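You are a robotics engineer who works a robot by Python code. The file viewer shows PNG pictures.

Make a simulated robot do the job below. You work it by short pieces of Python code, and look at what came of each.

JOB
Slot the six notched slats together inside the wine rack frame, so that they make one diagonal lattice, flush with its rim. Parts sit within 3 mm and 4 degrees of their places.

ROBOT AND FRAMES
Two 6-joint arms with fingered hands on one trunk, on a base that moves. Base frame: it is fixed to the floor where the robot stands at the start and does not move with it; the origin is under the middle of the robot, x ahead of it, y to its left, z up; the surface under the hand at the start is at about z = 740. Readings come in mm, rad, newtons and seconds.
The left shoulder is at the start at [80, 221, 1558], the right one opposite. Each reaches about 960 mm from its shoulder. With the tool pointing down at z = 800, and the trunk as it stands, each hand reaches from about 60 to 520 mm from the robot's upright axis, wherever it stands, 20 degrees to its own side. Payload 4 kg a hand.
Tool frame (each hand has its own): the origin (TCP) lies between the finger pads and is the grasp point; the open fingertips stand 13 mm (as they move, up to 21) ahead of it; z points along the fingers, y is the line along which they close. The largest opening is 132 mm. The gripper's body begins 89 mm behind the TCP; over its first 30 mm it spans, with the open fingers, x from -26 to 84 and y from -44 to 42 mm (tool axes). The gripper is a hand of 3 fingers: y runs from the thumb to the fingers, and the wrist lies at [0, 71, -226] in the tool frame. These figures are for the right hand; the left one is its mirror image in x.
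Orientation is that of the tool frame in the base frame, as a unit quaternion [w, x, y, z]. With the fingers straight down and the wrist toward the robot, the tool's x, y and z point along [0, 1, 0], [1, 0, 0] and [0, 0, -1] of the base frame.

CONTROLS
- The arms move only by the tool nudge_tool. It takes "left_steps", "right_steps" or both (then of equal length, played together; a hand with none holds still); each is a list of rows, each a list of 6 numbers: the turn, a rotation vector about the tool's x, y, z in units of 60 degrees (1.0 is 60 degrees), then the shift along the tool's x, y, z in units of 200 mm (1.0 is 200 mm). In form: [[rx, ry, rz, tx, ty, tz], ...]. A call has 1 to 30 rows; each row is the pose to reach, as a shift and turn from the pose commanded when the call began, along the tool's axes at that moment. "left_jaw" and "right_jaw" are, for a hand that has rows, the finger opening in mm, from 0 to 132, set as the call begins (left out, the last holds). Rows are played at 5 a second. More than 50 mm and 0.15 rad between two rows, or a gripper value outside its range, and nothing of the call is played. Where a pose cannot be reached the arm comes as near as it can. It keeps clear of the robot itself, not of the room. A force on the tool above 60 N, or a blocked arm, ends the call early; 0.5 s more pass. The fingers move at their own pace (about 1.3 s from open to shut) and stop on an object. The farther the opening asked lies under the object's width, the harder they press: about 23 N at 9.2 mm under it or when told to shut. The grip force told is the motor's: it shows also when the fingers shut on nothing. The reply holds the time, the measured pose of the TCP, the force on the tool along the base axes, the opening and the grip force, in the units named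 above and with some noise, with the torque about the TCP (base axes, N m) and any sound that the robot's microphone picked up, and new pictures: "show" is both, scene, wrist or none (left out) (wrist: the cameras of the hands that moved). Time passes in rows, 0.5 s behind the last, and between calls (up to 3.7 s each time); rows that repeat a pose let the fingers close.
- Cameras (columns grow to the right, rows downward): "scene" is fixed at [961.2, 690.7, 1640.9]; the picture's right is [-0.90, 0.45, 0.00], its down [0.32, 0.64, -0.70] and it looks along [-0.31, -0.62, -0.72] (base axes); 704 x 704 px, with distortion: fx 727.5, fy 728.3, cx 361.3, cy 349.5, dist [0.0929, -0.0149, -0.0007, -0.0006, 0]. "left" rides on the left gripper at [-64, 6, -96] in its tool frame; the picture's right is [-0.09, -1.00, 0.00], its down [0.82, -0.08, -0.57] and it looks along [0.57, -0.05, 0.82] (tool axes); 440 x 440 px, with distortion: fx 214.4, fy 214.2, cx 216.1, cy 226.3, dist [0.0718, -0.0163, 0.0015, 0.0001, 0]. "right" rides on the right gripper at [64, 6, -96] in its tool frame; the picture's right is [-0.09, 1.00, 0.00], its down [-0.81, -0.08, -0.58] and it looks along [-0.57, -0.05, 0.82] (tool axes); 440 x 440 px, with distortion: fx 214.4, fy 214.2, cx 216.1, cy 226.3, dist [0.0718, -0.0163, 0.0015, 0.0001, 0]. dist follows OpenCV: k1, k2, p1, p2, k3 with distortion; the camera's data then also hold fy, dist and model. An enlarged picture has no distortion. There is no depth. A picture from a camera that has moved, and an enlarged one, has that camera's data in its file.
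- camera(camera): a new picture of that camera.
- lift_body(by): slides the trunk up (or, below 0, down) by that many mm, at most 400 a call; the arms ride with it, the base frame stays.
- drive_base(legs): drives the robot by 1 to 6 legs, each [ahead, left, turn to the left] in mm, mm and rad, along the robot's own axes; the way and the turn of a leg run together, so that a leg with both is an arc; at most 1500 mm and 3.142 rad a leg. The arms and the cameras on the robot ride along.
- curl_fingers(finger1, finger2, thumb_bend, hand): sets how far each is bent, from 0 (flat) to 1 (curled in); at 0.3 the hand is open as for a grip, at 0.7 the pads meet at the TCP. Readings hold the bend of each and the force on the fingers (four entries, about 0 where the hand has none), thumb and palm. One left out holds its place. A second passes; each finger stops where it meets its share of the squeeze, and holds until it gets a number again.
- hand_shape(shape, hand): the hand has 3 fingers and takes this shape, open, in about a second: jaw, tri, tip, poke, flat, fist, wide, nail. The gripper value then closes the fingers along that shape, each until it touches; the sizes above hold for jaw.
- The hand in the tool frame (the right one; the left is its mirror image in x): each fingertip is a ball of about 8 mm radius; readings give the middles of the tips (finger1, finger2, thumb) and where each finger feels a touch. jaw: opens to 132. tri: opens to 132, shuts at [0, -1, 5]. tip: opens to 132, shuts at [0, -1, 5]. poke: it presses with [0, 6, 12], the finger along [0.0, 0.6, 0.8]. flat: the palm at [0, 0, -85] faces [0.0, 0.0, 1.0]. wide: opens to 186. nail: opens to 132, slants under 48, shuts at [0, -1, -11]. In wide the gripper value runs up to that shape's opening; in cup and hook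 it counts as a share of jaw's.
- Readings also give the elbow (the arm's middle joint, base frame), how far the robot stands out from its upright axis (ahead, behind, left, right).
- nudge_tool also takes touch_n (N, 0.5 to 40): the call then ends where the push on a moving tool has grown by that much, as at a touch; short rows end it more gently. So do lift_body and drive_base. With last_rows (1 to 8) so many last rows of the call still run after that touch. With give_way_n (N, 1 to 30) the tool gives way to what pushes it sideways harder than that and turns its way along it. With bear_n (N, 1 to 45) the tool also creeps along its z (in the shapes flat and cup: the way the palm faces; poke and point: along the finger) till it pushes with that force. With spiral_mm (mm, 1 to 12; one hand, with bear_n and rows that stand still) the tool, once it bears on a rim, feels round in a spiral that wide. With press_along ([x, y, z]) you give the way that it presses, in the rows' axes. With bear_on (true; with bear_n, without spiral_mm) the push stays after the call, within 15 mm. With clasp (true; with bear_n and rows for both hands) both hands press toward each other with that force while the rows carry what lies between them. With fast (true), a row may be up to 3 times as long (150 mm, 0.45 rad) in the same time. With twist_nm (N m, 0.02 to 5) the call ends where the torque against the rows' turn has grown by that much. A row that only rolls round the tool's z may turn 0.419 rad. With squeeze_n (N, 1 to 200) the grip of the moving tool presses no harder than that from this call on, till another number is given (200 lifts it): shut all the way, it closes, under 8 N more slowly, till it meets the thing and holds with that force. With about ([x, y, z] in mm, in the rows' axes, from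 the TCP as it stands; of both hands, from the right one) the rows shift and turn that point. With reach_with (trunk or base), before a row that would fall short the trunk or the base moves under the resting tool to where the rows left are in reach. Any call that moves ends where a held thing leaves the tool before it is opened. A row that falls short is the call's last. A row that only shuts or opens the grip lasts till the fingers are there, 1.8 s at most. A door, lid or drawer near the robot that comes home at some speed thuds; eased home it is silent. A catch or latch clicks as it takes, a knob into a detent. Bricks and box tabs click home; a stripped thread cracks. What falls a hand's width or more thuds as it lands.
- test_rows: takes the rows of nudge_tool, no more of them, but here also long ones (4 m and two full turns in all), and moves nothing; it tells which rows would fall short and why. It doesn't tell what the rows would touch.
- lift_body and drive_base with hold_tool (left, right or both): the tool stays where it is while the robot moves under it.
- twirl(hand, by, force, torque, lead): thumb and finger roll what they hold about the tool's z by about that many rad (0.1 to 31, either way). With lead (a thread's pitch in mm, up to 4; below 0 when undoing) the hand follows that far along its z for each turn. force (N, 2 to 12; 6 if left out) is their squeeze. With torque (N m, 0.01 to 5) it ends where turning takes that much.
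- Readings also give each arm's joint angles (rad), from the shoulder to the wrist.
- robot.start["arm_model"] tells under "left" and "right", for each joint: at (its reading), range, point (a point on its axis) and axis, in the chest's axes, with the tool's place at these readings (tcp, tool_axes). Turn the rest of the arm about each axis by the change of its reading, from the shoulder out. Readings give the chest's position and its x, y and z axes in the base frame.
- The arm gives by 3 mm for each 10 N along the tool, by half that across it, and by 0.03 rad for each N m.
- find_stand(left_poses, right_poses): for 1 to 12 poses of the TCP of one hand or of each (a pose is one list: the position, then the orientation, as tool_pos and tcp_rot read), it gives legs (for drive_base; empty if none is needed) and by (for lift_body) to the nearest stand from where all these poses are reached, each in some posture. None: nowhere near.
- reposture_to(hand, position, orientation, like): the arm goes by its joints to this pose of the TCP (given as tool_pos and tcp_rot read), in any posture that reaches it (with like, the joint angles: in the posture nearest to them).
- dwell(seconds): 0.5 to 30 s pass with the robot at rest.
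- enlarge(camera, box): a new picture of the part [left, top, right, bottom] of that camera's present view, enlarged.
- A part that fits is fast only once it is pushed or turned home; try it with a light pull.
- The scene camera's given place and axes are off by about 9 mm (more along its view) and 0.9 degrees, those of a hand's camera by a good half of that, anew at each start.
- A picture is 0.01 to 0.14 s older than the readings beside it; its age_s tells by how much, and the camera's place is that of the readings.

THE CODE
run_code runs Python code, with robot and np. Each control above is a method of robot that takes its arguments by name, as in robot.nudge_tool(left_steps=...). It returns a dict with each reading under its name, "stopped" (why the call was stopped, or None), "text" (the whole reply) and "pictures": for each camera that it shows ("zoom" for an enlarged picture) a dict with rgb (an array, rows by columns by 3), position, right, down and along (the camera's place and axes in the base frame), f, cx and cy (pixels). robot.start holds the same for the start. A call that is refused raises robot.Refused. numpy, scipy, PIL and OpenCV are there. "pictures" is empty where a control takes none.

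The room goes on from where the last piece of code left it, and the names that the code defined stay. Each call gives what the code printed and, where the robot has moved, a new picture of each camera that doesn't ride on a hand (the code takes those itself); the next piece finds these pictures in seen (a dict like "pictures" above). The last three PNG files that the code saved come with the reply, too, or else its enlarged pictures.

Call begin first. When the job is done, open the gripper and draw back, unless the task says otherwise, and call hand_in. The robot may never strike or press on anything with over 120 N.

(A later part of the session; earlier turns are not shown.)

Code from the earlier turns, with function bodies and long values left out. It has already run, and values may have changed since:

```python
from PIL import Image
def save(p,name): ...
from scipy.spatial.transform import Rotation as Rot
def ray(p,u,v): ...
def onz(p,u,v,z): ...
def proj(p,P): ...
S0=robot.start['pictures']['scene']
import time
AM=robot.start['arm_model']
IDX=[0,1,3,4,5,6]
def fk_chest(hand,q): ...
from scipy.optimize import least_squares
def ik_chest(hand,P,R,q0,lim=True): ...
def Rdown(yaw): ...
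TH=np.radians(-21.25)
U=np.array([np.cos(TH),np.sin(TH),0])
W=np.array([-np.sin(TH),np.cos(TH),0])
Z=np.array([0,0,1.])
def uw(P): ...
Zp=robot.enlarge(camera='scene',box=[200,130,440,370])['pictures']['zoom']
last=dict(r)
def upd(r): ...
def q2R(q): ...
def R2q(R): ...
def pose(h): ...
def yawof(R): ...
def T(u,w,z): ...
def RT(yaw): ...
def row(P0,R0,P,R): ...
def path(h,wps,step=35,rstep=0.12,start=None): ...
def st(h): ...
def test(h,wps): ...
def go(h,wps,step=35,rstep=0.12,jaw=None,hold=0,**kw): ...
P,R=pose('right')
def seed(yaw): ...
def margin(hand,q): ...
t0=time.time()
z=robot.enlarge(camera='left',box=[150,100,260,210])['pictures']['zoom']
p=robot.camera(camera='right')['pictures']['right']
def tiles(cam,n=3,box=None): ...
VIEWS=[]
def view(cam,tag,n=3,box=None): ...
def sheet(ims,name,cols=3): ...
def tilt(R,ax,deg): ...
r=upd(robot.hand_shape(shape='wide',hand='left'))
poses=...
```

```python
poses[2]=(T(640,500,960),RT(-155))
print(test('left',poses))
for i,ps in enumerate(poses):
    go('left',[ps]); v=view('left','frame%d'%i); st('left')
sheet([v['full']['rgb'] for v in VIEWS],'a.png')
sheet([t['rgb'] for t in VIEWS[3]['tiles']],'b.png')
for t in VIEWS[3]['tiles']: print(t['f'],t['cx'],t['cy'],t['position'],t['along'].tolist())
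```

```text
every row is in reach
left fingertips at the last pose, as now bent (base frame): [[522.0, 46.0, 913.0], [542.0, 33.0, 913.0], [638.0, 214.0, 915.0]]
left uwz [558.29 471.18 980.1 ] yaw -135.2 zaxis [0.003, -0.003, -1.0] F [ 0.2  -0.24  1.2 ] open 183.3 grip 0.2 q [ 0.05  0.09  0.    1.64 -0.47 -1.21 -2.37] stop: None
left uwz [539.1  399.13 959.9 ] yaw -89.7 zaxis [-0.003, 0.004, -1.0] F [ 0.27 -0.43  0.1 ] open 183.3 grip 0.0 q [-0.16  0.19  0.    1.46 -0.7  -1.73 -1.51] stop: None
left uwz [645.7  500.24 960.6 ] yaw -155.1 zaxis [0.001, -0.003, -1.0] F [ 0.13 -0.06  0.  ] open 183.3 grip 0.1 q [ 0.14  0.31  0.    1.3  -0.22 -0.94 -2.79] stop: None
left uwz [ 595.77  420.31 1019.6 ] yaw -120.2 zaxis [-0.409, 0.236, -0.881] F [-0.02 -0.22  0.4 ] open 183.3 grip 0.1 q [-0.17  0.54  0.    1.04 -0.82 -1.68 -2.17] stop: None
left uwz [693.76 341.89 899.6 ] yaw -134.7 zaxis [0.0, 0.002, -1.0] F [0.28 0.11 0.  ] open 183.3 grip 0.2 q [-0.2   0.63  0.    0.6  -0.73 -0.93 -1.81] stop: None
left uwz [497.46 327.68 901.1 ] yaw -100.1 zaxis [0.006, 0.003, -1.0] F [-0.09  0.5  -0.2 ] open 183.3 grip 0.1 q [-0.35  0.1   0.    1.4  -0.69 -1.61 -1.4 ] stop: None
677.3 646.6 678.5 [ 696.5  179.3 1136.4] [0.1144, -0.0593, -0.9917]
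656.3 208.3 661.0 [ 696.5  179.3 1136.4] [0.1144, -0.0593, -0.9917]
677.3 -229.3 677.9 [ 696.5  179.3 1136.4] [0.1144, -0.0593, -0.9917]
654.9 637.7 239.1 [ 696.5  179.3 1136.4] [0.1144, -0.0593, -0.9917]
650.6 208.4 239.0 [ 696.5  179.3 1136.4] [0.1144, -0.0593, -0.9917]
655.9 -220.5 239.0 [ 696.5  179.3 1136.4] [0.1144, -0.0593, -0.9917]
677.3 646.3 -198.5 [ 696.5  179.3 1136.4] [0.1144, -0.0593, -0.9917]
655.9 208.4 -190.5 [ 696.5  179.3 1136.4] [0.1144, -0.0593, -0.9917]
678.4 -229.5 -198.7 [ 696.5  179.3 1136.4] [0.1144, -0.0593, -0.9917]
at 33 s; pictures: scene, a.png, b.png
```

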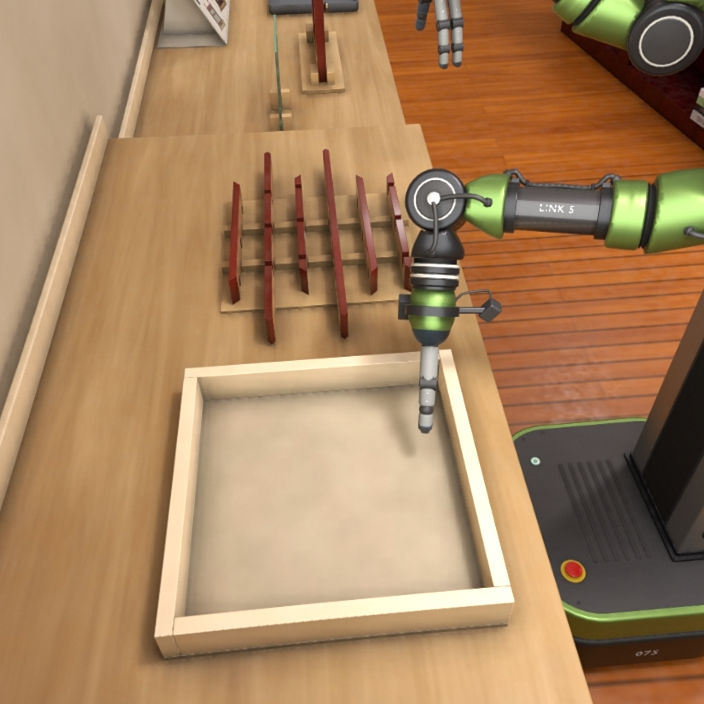

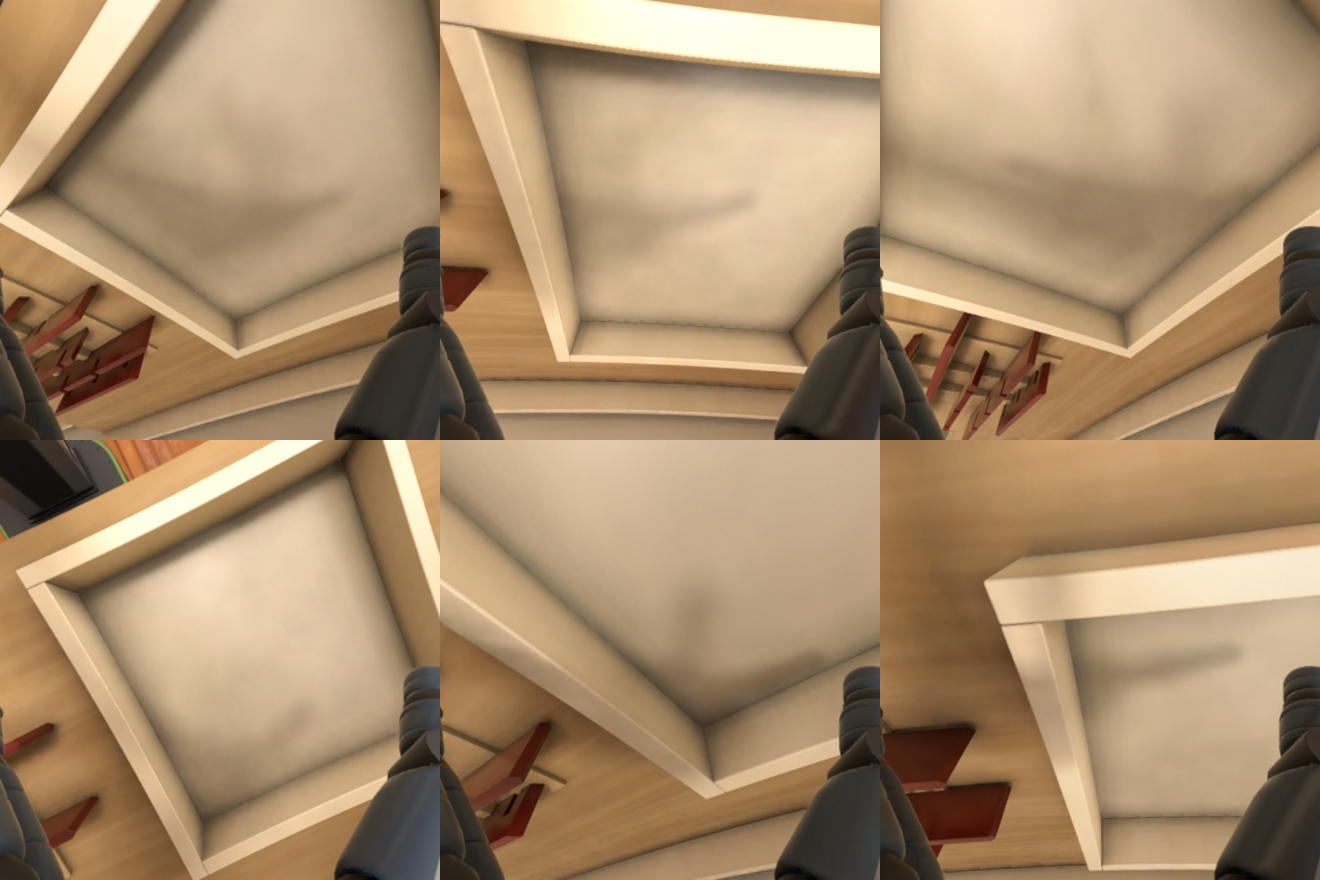

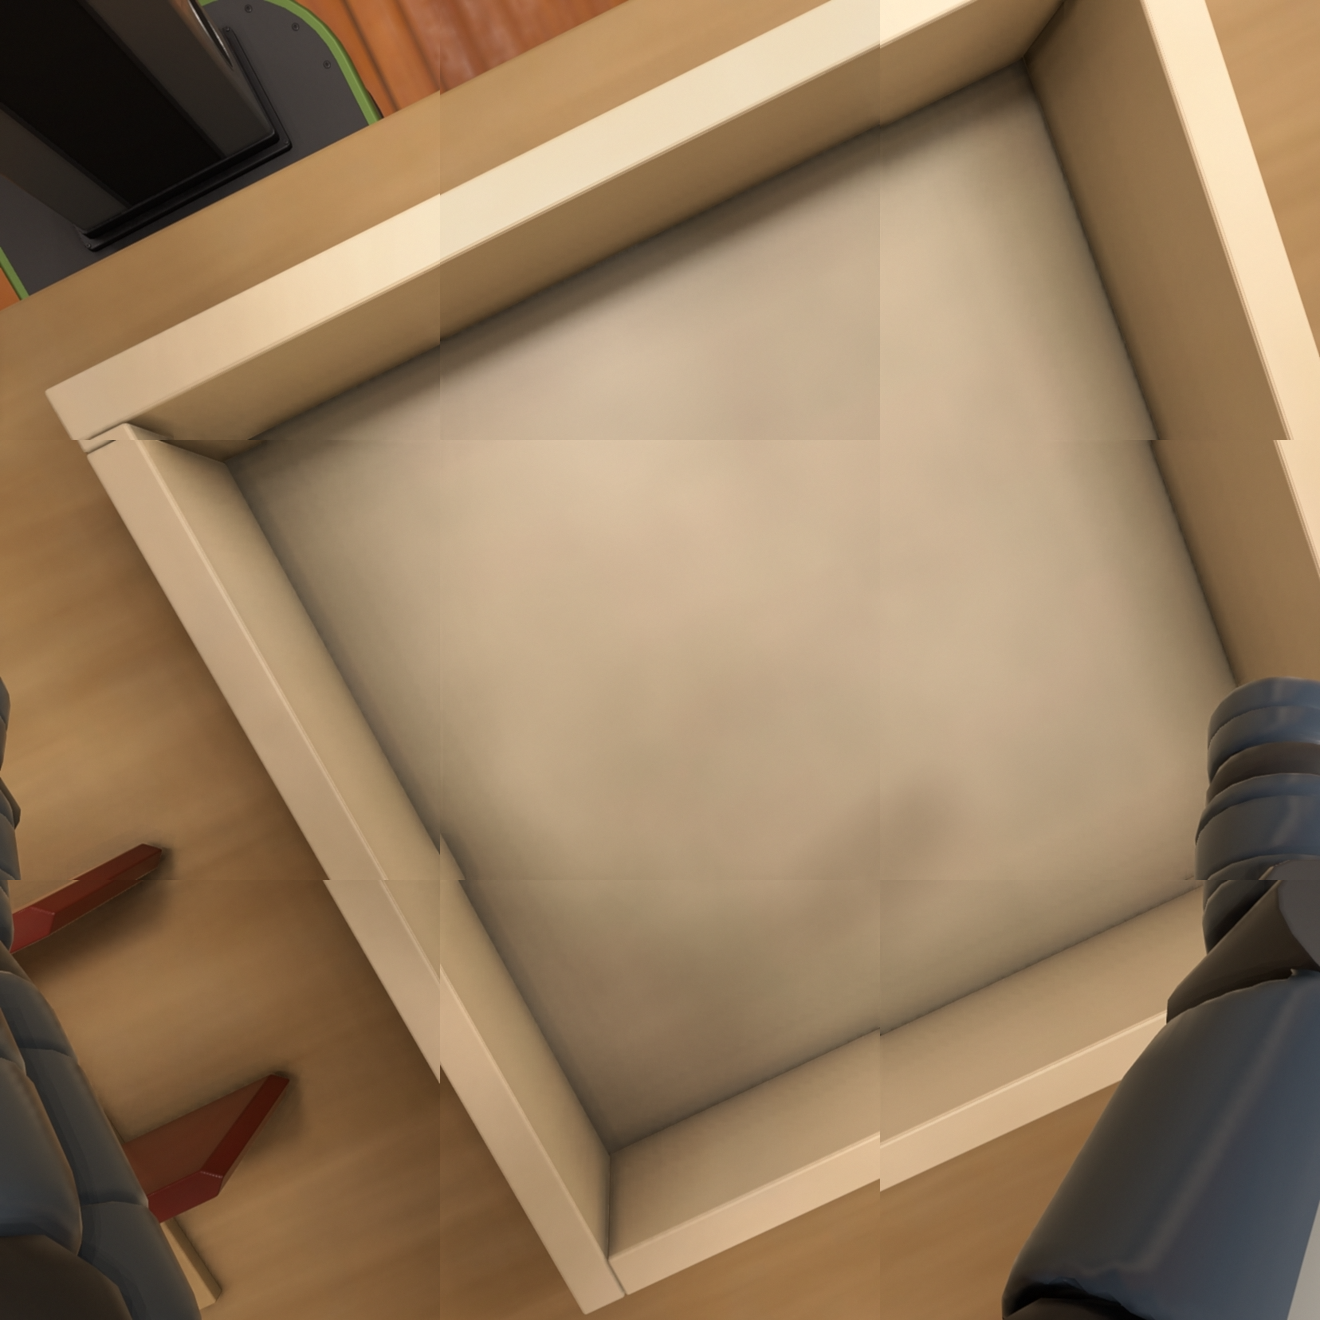

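```python
from scipy.ndimage import map_coordinates, gaussian_filter, gaussian_filter1d
BT=np.c_[U,W,Z]  # table->base
CAL={'left':np.zeros(6),'right':np.zeros(6),'scene':np.zeros(6)}
def camRt(v,cal=None,dv=None):
    p=v['full']; cal=CAL[v['cam']] if cal is None else cal
    R=np.c_[p['right'],p['down'],p['along']]; u_,_,vt=np.linalg.svd(R); R=u_@vt
    t=np.array(p['position'],float)+R@cal[3:]; R=R@Rot.from_rotvec(cal[:3]*1e-3).as_matrix()
    R=BT.T@R; t=BT.T@t
    dv=v.get('dv') if dv is None else dv
    if dv is not None:
        R=Rot.from_rotvec(dv[:3]*1e-3).as_matrix()@R; t=t+dv[3:]
    return R,t   # in table frame
def tproj(tl,R,t,P):
    Q=(np.atleast_2d(P)-t)@R
    return np.c_[Q[:,0]/Q[:,2]*tl['f']+tl['cx'],Q[:,1]/Q[:,2]*tl['f']+tl['cy']],Q[:,2]
def prep(tl):
    if 'sm' not in tl: tl['sm']=np.stack([gaussian_filter(tl['rgb'][...,c].astype(np.float32),0.8) for c in range(3)])
    return tl['sm']
def measure(v,segs,rng_mm,ds=6.,minpx=3,thr=2.0,vis=None):
    # segs: list of (A,B); returns arrays seg index, normalized image coords
    R,t=camRt(v); out=[]
    for si,(A_,B_) in enumerate(segs):
        L=np.linalg.norm(B_-A_); n=max(1,int(L/ds)); s=(np.arange(n)+.5)/n
        P=A_+np.outer(s,B_-A_); e=(B_-A_)/L
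        if vis is not None:
            m=vis(si,P,t)
            P=P[m]
            if not len(P): continue
        for tl in v['tiles']:
            x,d=tproj(tl,R,t,P); x2,_=tproj(tl,R,t,P+e*0.5); N=tl['rgb'].shape[0]
            for k in np.where((d>20)&(x.min(1)>4)&(x.max(1)<N-5))[0]:
                tg=x2[k]-x[k]; ln=np.linalg.norm(tg); tg/=ln; nr=np.array([-tg[1],tg[0]])
                rp=max(minpx,rng_mm*tl['f']/d[k]); o=np.arange(-rp-1.5,rp+1.51,0.5)
                hw=min(4,ln*2*min(ds,L)/2.5); al=np.linspace(-hw,hw,5)
                G=x[k]+o[:,None,None]*nr+al[None,:,None]*tg
                if G.min()<0 or G.max()>N-1: continue
                sm=prep(tl); pr=np.stack([map_coordinates(sm[c],[G[...,1],G[...,0]],order=1).mean(1) for c in range(3)],1)
                g=np.linalg.norm(gaussian_filter1d(pr,1.2,axis=0,order=1,mode='nearest'),axis=1)*2
                j=np.argmax(g[2:-2])+2
                if j<=2 or j>=len(g)-3 or g[j]<thr: continue
                ca,cb=pr[max(0,j-6)],pr[min(len(g)-1,j+6)]
                if min(ca[0]-ca[2],cb[0]-cb[2])<18: continue   # grey/blue fingers
                dj=0.5*(g[j-1]-g[j+1])/(g[j-1]-2*g[j]+g[j+1]-1e-9)
                px=x[k]+nr*(o[j]+dj*0.5)
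                out.append((si,(px[0]-tl['cx'])/tl['f'],(px[1]-tl['cy'])/tl['f'],d[k],tl['f'],g[j]))
    return np.array(out).reshape(-1,6)
def resid(R,t,segs,M):
    SA=np.array([s[0] for s in segs]); SB=np.array([s[1] for s in segs]); i=M[:,0].astype(int)
    D=np.c_[M[:,1],M[:,2],np.ones(len(M))]@R.T; n=np.cross(D,(SB-SA)[i]); n/=np.linalg.norm(n,axis=1)[:,None]
    return ((SA[i]-t)*n).sum(1)   # mm, ray to line
def frame_segs(f,floor=True):
    cu,cw,ang,a,b,tw,zt,zf=f; c,s=np.cos(np.radians(ang)),np.sin(np.radians(ang))
    def P(x,y,z): return np.array([cu+c*x-s*y,cw+s*x+c*y,z])
    segs=[]
    for (aa,bb,z) in [(a+tw,b+tw,zt),(a,b,zt)]+([(a,b,zf)] if floor else []):
        m=8
        segs+=[(P(-aa,-bb+m,z),P(-aa,bb-m,z)),(P(aa,-bb+m,z),P(aa,bb-m,z)),(P(-aa+m,-bb,z),P(aa-m,-bb,z)),(P(-aa+m,bb,z),P(aa-m,bb,z))]
    return segs
def fproj(v,P):
    R,t=camRt(v); p=dict(v['full']); p.update(position=t,right=R[:,0],down=R[:,1],along=R[:,2]); return proj(p,P)
def fray(v,u_,v_):
    R,t=camRt(v); p=dict(v['full']); p.update(position=t,right=R[:,0],down=R[:,1],along=R[:,2]); return ray(p,u_,v_)
def tri(obs):
    Am=np.zeros((3,3)); b=np.zeros(3); rs=[fray(*o) for o in obs]
    for o,d in rs: Mx=np.eye(3)-np.outer(d,d); Am+=Mx; b+=Mx@o
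    X=np.linalg.solve(Am,b); return X,[round(float(np.linalg.norm(np.cross(X-o,d))),1) for o,d in rs]
V=VIEWS
print('far right inner top',tri([(V[0],236,349),(V[1],130,355),(V[2],247,346),(V[3],203,420),(V[4],272,339),(V[5],220,424)]))
print('far right inner floor',tri([(V[0],235,319),(V[1],140,320),(V[2],245,313),(V[3],203,380),(V[4],265,288),(V[5],220,378)]))
print('near right inner top',tri([(V[0],7,210),(V[1],35,28),(V[3],44,143),(V[5],161,182)]))
print('near right inner floor',tri([(V[0],49,187),(V[1],87,42),(V[3],78,152),(V[5],186,180)]))
```

```text
far right inner top (array([806.99, 306.63, 906.93]), [2.7, 3.2, 2.7, 1.9, 2.7, 1.7])
far right inner floor (array([808.22, 307.49, 856.62]), [2.0, 3.7, 2.4, 1.8, 4.2, 2.2])
near right inner top (array([469.94, 303.8 , 908.56]), [1.1, 1.5, 0.5, 1.1])
near right inner floor (array([476.05, 313.46, 875.12]), [6.9, 4.8, 0.8, 7.7])
at 33 s; pictures: none, as the robot has not moved
```

```python
P,R=pose('left'); go('left',[(P+[0,0,130],R)]); st('left')
S1=robot.camera(camera='scene')['pictures']['scene']
Z1=robot.enlarge(camera='scene',box=[200,130,440,370])['pictures']['zoom']
d=np.abs(Z1['rgb'].astype(int)-Zp['rgb'].astype(int)).max(2)
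d2=np.abs(S1['rgb'].astype(int)-S0['rgb'].astype(int)).max(2)
sheet([np.clip(d*4,0,255),np.clip(d2*4,0,255)],'a.png',2)
for n,(u,v,z) in dict(f1=(185,369,907),f2=(155,638,907),f3=(513,600,907),f1b=(163,658,850),f3b=(508,624,850),t1=(420,124,850),t2=(592,703,850),t3=(108,139,850),h1=(221,311,855),h2=(227,201,855),h3=(401,192,855)).items():
    print(n,uw(onz(S0,u,v,z)))
for n,(u,v) in dict(s1a=(99,152),s1b=(83,441),s2a=(198,65),s2b=(201,556),s3a=(295,131),s3b=(312,419),s4a=(368,56),s4b=(421,540),s5a=(457,131),s6a=(563,125),n21=(199,178),n22=(199,278),n23=(200,388),n31=(288,163),n32=(293,260),n33=(299,369)).items():
    print(n,uw(onz(Zp,u,v,907)))
```

```text
left uwz [ 495.07  326.64 1033.8 ] yaw -100.2 zaxis [0.0, 0.0, -1.0] F [-0.09 -0.04  0.8 ] open 183.3 grip 0.0 q [-0.35  0.1   0.    1.78 -0.74 -1.91 -1.66] stop: None
f1 [823.1  295.37 907.  ]
f2 [822.62 662.78 907.  ]
f3 [455.68 658.14 907.  ]
f1b [825.54 659.32 850.  ]
f3b [453.03 658.34 850.  ]
t1 [ 388.04 -434.29  850.  ]
t2 [388.11 743.23 850.  ]
t3 [1038.89 -423.94  850.  ]
h1 [788.89 125.04 855.  ]
h2 [ 789.48 -177.27  855.  ]
h3 [ 462.25 -178.3   855.  ]
s1a [ 770.41 -159.39  907.  ]
s1b [770.7  114.87 907.  ]
s2a [ 709.49 -255.5   907.  ]
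s2b [709.15 208.8  907.  ]
s3a [ 649.51 -171.87  907.  ]
s3b [649.96 107.9  907.  ]
s4a [ 599.1 -256.5  907. ]
s4b [599.24 207.19 907.  ]
s5a [ 549.   -162.64  907.  ]
s6a [ 482.42 -163.37  907.  ]
n21 [ 709.21 -125.35  907.  ]
n22 [709.49 -23.59 907.  ]
n23 [709.23  76.31 907.  ]
n31 [ 654.98 -136.66  907.  ]
n32 [655.27 -36.1  907.  ]
n33 [655.35  64.83 907.  ]
at 34 s; pictures: scene, a.png
```

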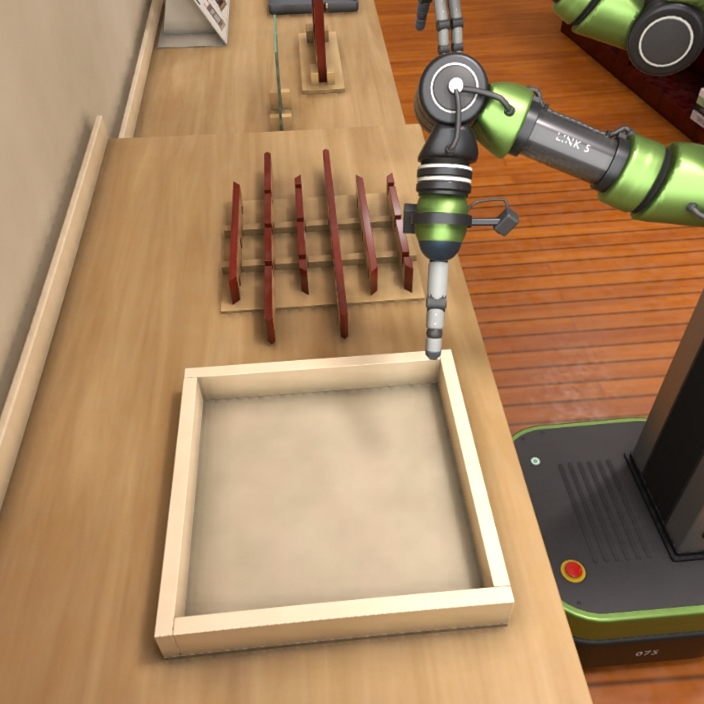

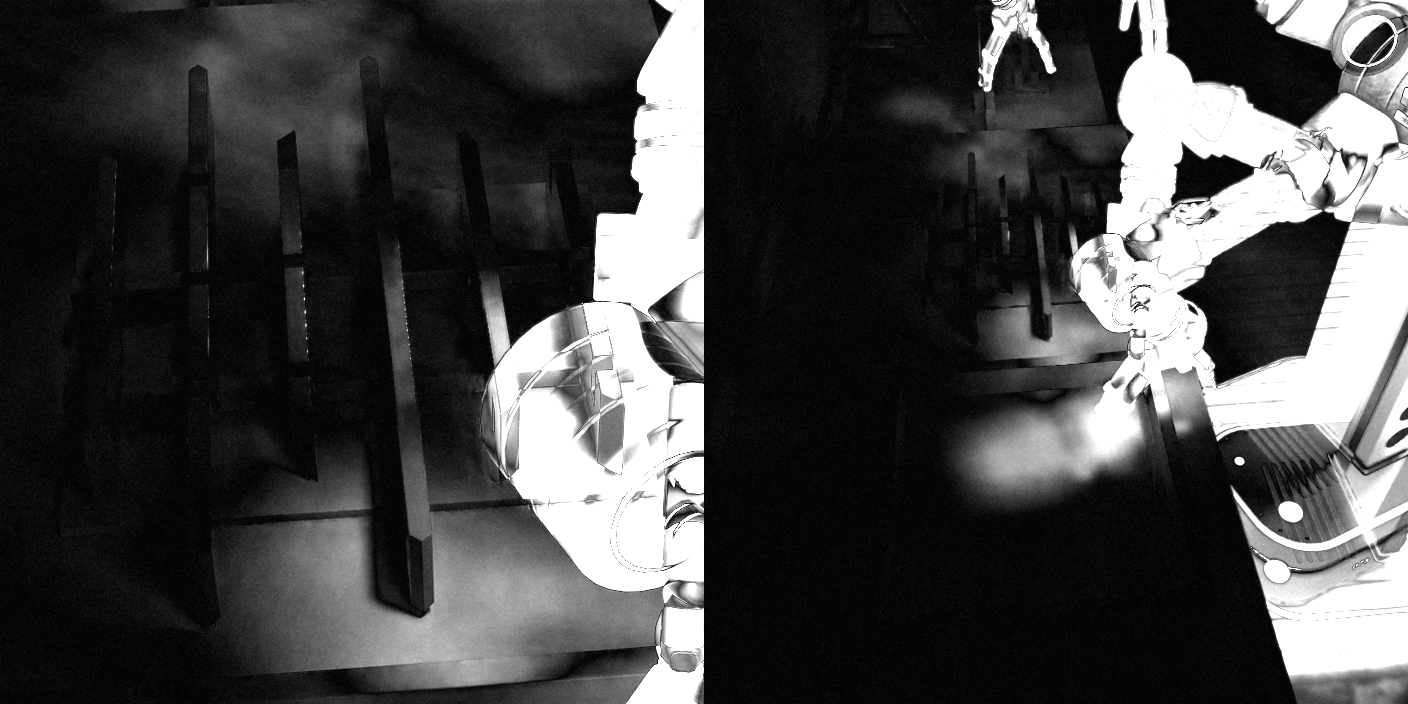

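```python
FR=np.array([639,475,0,168,168,16,907,857.])
def fvis(f):
    def vis(si,P,t):
        if si<8: return np.ones(len(P),bool)
        # floor edges: visible only if ray leaves through the opening
        s=(f[6]-P[:,2])/(t[2]-P[:,2]); Q=P+(t-P)*s[:,None]
        return (np.abs(Q[:,0]-f[0])<f[3]-6)&(np.abs(Q[:,1]-f[1])<f[4]-6)
    return vis
def fitframe(views,rng,freecal=True,sig=(1.0,0.5),fix=False,verbose=True):
    global FR
    Ms=[measure(v,frame_segs(FR),rng,vis=fvis(FR)) for v in views]
    cams=sorted({v['cam'] for v in views}) if freecal else []
    x0=np.r_[FR,np.ravel([CAL[c] for c in cams]),np.ravel([v.get('dv',np.zeros(6)) for v in views])]
    def unpack(x):
        cal=dict(CAL); cal.update({c:x[8+6*i:14+6*i] for i,c in enumerate(cams)}); return x[:8],cal,x[8+6*len(cams):].reshape(-1,6)
    def fun(x,split=False):
        f,cal,dv=unpack(x); sg=frame_segs(f); out=[]
        for v,M,d in zip(views,Ms,dv):
            R,t=camRt(v,cal[v['cam']],d); e=resid(R,t,sg,M)
            out.append(e if split else np.sign(e)*np.sqrt(np.log1p((e/0.4)**2))*np.where(M[:,0]>=8,0.1,0.3))
        if split: return out
        out.append((dv/np.repeat(sig,3)).ravel())
        for c in cams: out.append(cal[c]/np.array([15,15,15,8,8,8]))
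        return np.concatenate(out)
    s=least_squares(fun,x0,max_nfev=40); f,cal,dv=unpack(s.x); FR=f.copy(); CAL.update(cal)
    for v,d in zip(views,dv): v['dv']=d.copy()
    if verbose:
        print('FR',FR,{c:CAL[c] for c in cams})
        for v,e,M in zip(views,fun(s.x,True),Ms): print(v['tag'],len(e),'mad %.2f'%np.median(np.abs(e)),'dv',v['dv'],[round(float(np.median(e[M[:,0]==k])),1) if (M[:,0]==k).sum()>3 else None for k in range(12)])
for rng in (6,4,2): fitframe(VIEWS,rng,verbose=(rng==2))
fitframe(VIEWS,1.5)
def overlay(v,segs,col=(0,255,0),cols=3,step=3.):
    R,t=camRt(v); ims=[]
    for tl in v['tiles']:
        im=np.ascontiguousarray(tl['rgb']).copy()
        for A_,B_ in segs:
            n=max(2,int(np.linalg.norm(B_-A_)/step)); x,d=tproj(tl,R,t,A_+np.outer(np.linspace(0,1,n),B_-A_))
            for xx in x[(d>10)&(x.min(1)>0)&(x.max(1)<im.shape[0]-1)]: im[int(round(xx[1])),int(round(xx[0]))]=col
        ims.append(im)
    return ims
sheet(overlay(VIEWS[3],frame_segs(FR),col=(0,0,255),step=1.5),'b.png')
```

```text
FR [641.1  475.23   0.05 164.97 165.5   17.91 907.19 859.78] {'left': array([ 1.99, -4.51,  3.6 ,  4.38,  3.43,  8.4 ])}
frame0 359 mad 0.19 dv [ 0.51 -0.39  0.   -0.02  0.45 -0.11] [-0.4, -0.2, -0.2, None, 0.1, 0.3, 0.1, None, -0.2, 0.0, -0.2, -1.1]
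frame1 392 mad 0.11 dv [-0.16  0.69 -0.27 -0.1  -0.18 -0.42] [-0.3, -0.5, -0.1, None, 0.2, 0.1, 0.1, -1.0, None, -0.1, -0.0, -1.3]
frame2 261 mad 0.24 dv [-0.1   0.06  0.26  0.03  0.01 -0.08] [None, -0.1, -0.3, None, None, 0.1, 0.2, None, None, -0.1, 1.2, None]
frame3 469 mad 0.15 dv [-0.07  0.37  0.43 -0.03  0.19 -0.31] [-0.2, -0.1, 0.0, -0.2, 0.2, 0.0, -0.1, 0.2, 0.4, -0.2, -0.1, -1.4]
frame4 142 mad 0.14 dv [-0.26 -0.13 -0.1   0.06 -0.45  0.42] [None, -0.2, -0.0, None, None, 0.3, 0.2, None, None, 0.1, 0.1, None]
frame5 262 mad 0.12 dv [-0.   -0.72 -0.18  0.05 -0.02  0.5 ] [-0.0, -0.0, 0.1, None, 0.0, 0.7, -0.1, None, None, 0.6, -0.1, None]
FR [641.11 475.23   0.04 164.99 165.48  17.93 907.22 859.81] {'left': array([ 2.01, -4.47,  3.7 ,  4.39,  3.44,  8.34])}
frame0 358 mad 0.19 dv [ 0.5  -0.39 -0.01 -0.02  0.45 -0.12] [-0.4, -0.1, -0.2, None, 0.1, 0.3, 0.1, None, -0.2, 0.0, -0.2, None]
frame1 385 mad 0.11 dv [-0.14  0.68 -0.26 -0.09 -0.17 -0.41] [-0.3, -0.5, -0.1, None, 0.2, 0.1, 0.1, -0.8, None, -0.0, -0.0, -1.1]
frame2 262 mad 0.24 dv [-0.09  0.06  0.26  0.04  0.02 -0.08] [None, -0.1, -0.3, None, None, 0.1, 0.2, None, None, -0.1, 1.2, None]
frame3 470 mad 0.14 dv [-0.08  0.39  0.43 -0.03  0.19 -0.3 ] [-0.2, -0.1, -0.0, -0.1, 0.2, 0.0, -0.0, 0.2, 0.5, -0.2, -0.1, -0.2]
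frame4 142 mad 0.14 dv [-0.27 -0.13 -0.11  0.06 -0.46  0.42] [None, -0.2, -0.0, None, None, 0.3, 0.2, None, None, 0.1, 0.1, None]
frame5 258 mad 0.13 dv [-0.   -0.72 -0.16  0.04 -0.02  0.5 ] [-0.1, -0.1, 0.1, None, 0.0, 0.7, -0.1, None, None, 0.6, -0.1, None]
at 34 s; pictures: b.png
```

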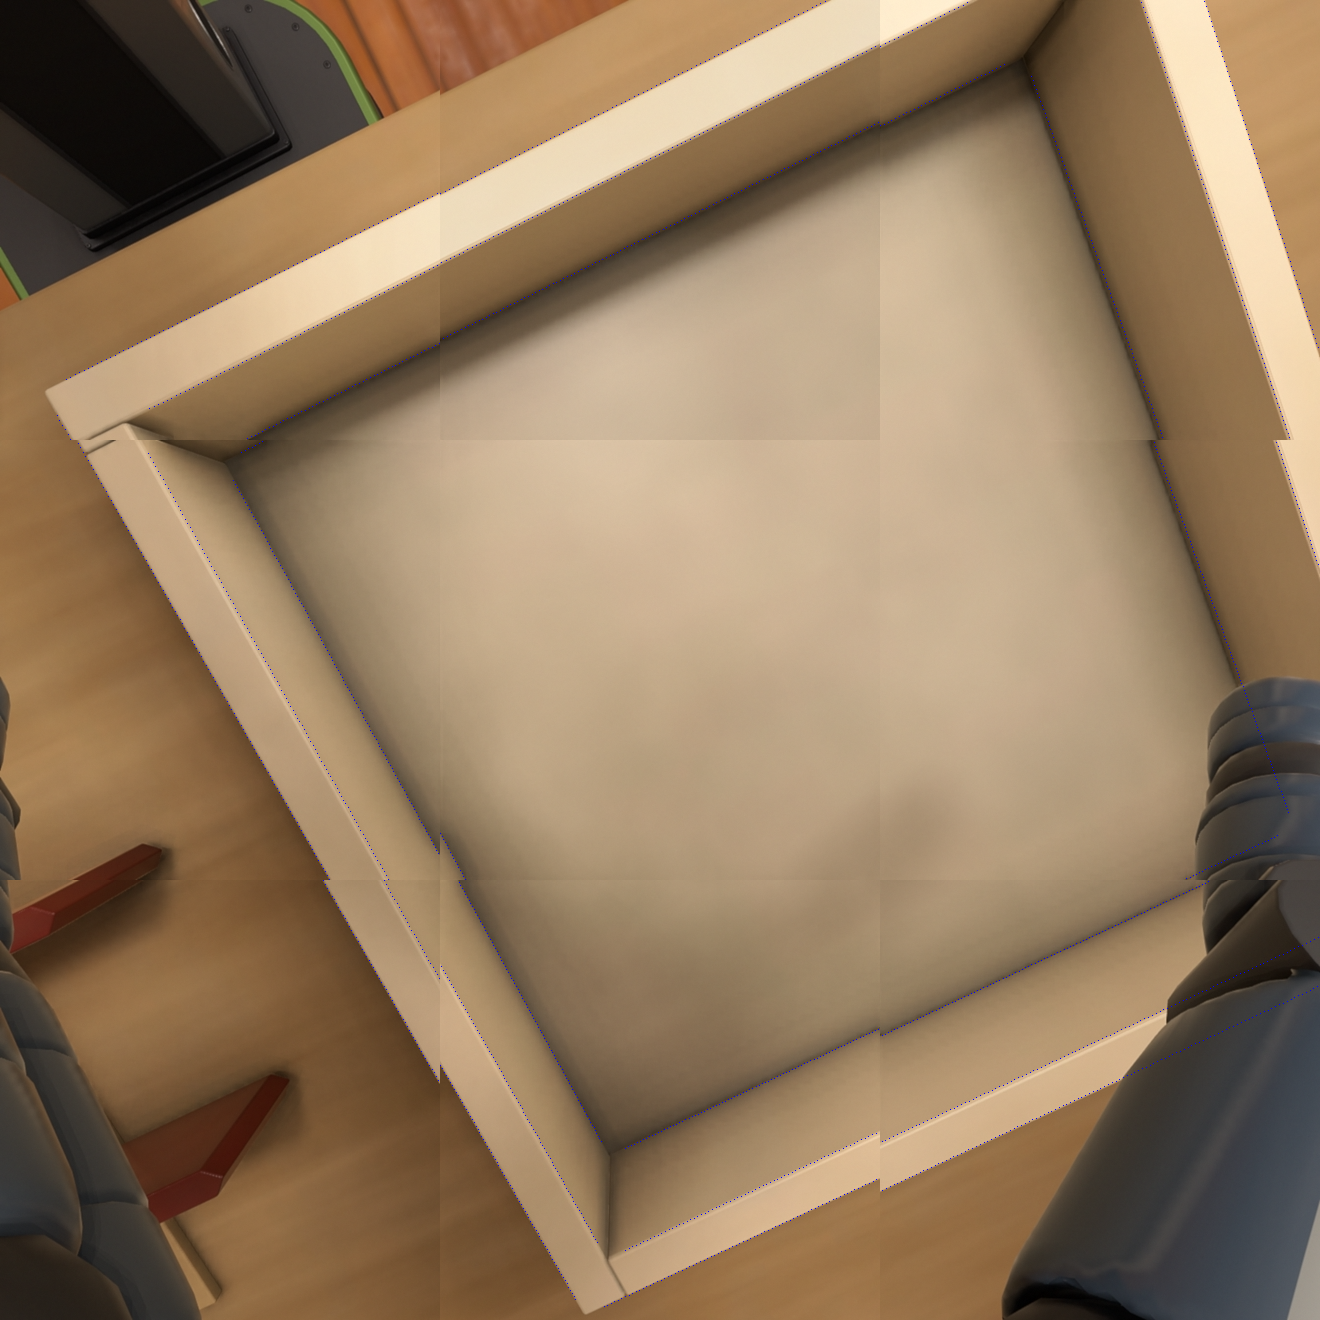

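```python
def base():
    x,y,h=last['robot x, y, heading']; return uw(np.array([x,y,0]))[:2],h-TH
def drive_to(u,w,hd=0.):
    x,y,h=last['robot x, y, heading']; d=T(u,w,0)[:2]-[x,y]; dh=TH+hd-h
    c,s=np.cos(h),np.sin(h)
    legs=[[float(c*d[0]+s*d[1]),float(-s*d[0]+c*d[1]),0.]]
    if abs(dh)>0.012: legs.append([0,0,float(dh)])
    r=upd(robot.drive_base(legs=legs)); print('base',base(),r['stopped']); return r
drive_to(40,-100); st('left'); st('right')
SV=view('scene','scene0',n=4,box=[130,310,524,704])
n0=len(VIEWS)
poses=[(T(520,60,1030),RT(-135)),(T(470,-25,1000),RT(-90)),(T(625,0,1060),tilt(RT(-160),'y',-25)),(T(625,150,1000),RT(-160)),(T(620,-30,1060),tilt(RT(-100),'y',-28))]
print(test('left',poses))
print(uw(onz(S0,403,124,740)),uw(onz(S0,376,0,740)))
```

```text
base (array([ 39.75, -95.59]), np.float64(0.005882466048795054)) None
left uwz [ 524.43   48.9  1033.7 ] yaw -100.8 zaxis [-0.002, 0.002, -1.0] F [ 0.68 -0.38 -0.7 ] open 183.3 grip 0.0 q [-0.35  0.1   0.    1.78 -0.74 -1.92 -1.66] stop: None
right uwz [ 428.99 -521.26 1100.6 ] yaw 100.1 zaxis [0.001, 0.004, -1.0] F [ 0.62  0.35 -0.3 ] open 131.9 grip 0.1 q [ 0.42 -0.07  0.    2.2  -0.56 -1.66 -2.35] stop: None
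left hand would fall short: row 2, 3 (row 2: joint 5 at its end (1 is at the shoulder); short by 16.0 mm and 0.122 rad; another posture of the arm reaches the last pose; with reach_with the robot looks for a place from which the rows are in reach)
left fingertips at the last pose, as now bent (base frame): [[509.0, -339.0, 1078.0], [527.0, -350.0, 1067.0], [623.0, -172.0, 1072.0]]
[ 393.5  -636.75  740.  ] [  379.99 -1392.99   740.  ]
at 38 s; pictures: scene, 130_zoom.png, 131_zoom.png, 132_zoom.png
```

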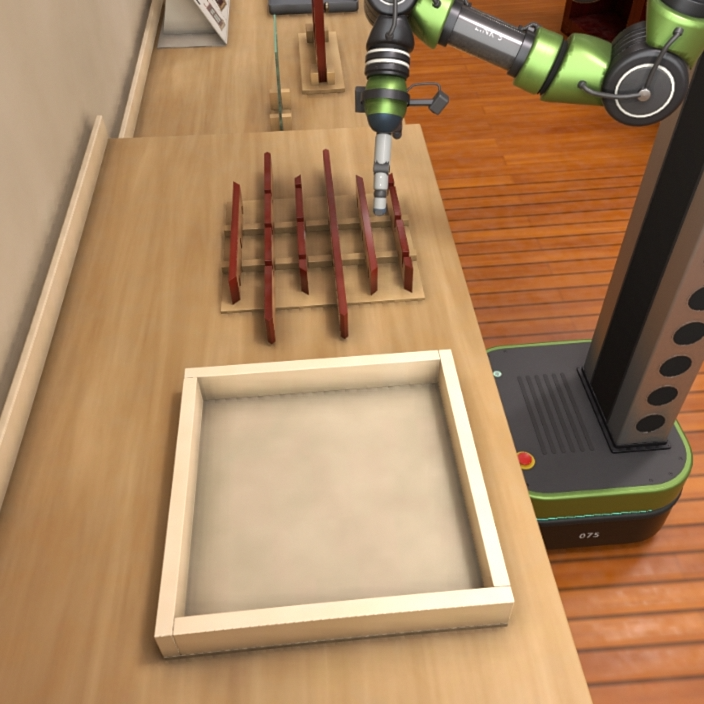

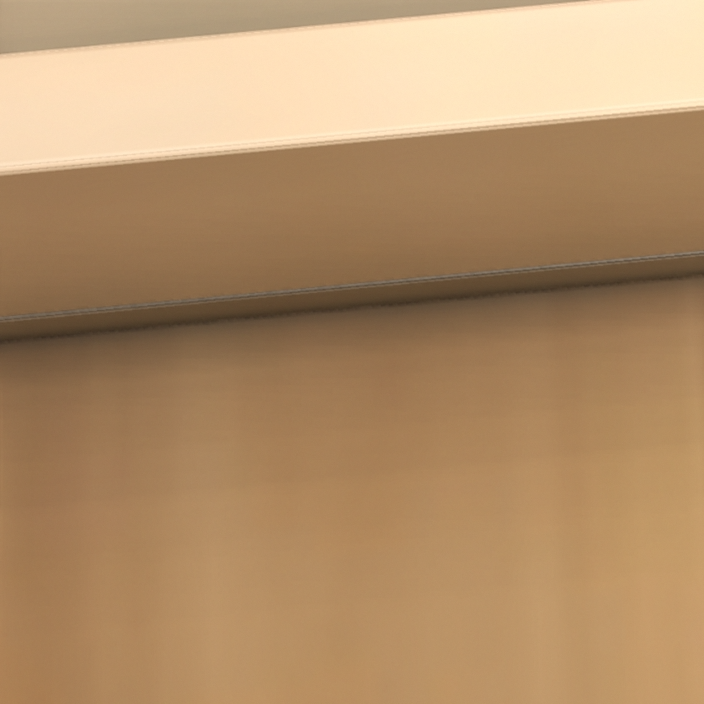

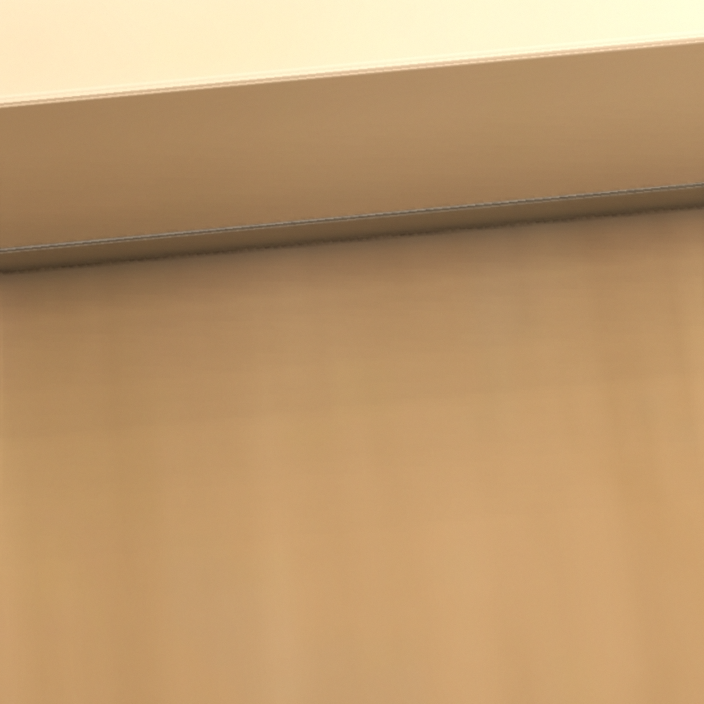

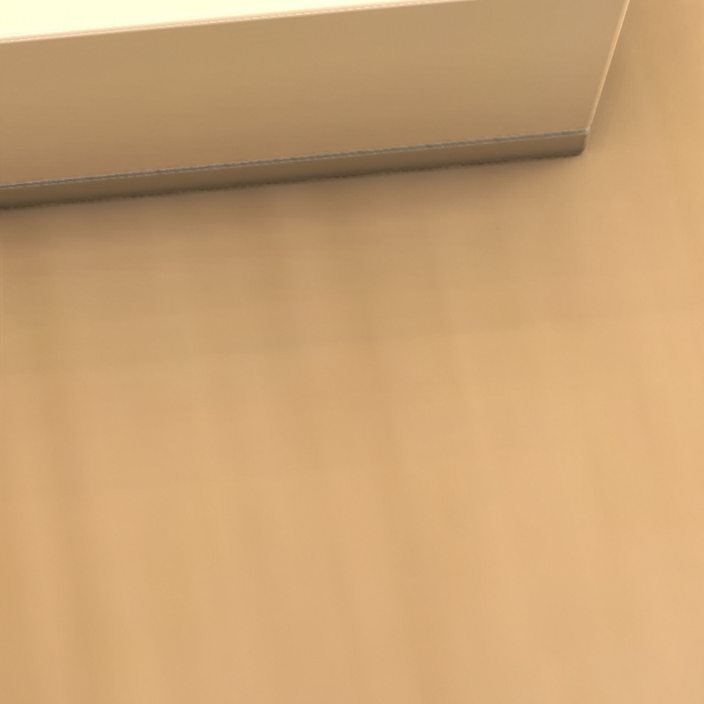

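```python
poses=[(T(520,60,1030),RT(-135)),(T(500,-25,990),RT(-110)),(T(625,0,1050),tilt(RT(-165),'y',-15)),(T(625,150,1000),RT(-160)),(T(620,-30,1060),tilt(RT(-110),'y',-25))]
tx=test('left',poses); print(tx)
if tx.startswith('every'):
    for i,ps in enumerate(poses):
        go('left',[ps]); v=view('left','hold%d'%i); st('left')
    sheet([v['full']['rgb'] for v in VIEWS[n0:]],'a.png')
    sheet([t['rgb'] for t in VIEWS[n0+1]['tiles']],'b.png')
    sheet([t['rgb'] for t in VIEWS[n0+4]['tiles']],'c.png')
```

```text
every row is in reach
left fingertips at the last pose, as now bent (base frame): [[495.0, -327.0, 1078.0], [511.0, -341.0, 1067.0], [636.0, -183.0, 1073.0]]
left uwz [ 520.11   58.91 1030.4 ] yaw -134.7 zaxis [0.004, 0.001, -1.0] F [-0.91  0.4   0.  ] open 183.3 grip 0.0 q [-0.33 -0.02  0.    1.92 -0.62 -1.54 -2.12] stop: None
left uwz [497.8  -24.98 989.4 ] yaw -110.5 zaxis [-0.002, 0.006, -1.0] F [-0.7   0.16  0.6 ] open 183.3 grip 0.1 q [-0.55  0.08  0.    1.68 -0.72 -1.84 -1.55] stop: None
left uwz [ 627.55   -1.88 1049.5 ] yaw 195.1 zaxis [-0.065, 0.242, -0.968] F [ 0.45 -0.04 -0.1 ] open 183.3 grip 0.1 q [-0.41  0.32  0.    1.53 -0.59 -1.4  -2.59] stop: None
left uwz [ 624.58  149.22 1002.7 ] yaw 199.8 zaxis [-0.0, 0.009, -1.0] F [-0.57  0.1   0.2 ] open 183.3 grip 0.2 q [ 0.    0.15  0.    1.63 -0.25 -1.13 -2.77] stop: None
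left uwz [ 618.93  -26.9  1059.3 ] yaw -109.8 zaxis [-0.402, 0.138, -0.905] F [-0.78  0.34  0.2 ] open 183.3 grip 0.0 q [-0.42  0.71  0.    0.88 -0.73 -1.96 -1.82] stop: None
at 51 s; pictures: scene, a.png, b.png, c.png
```

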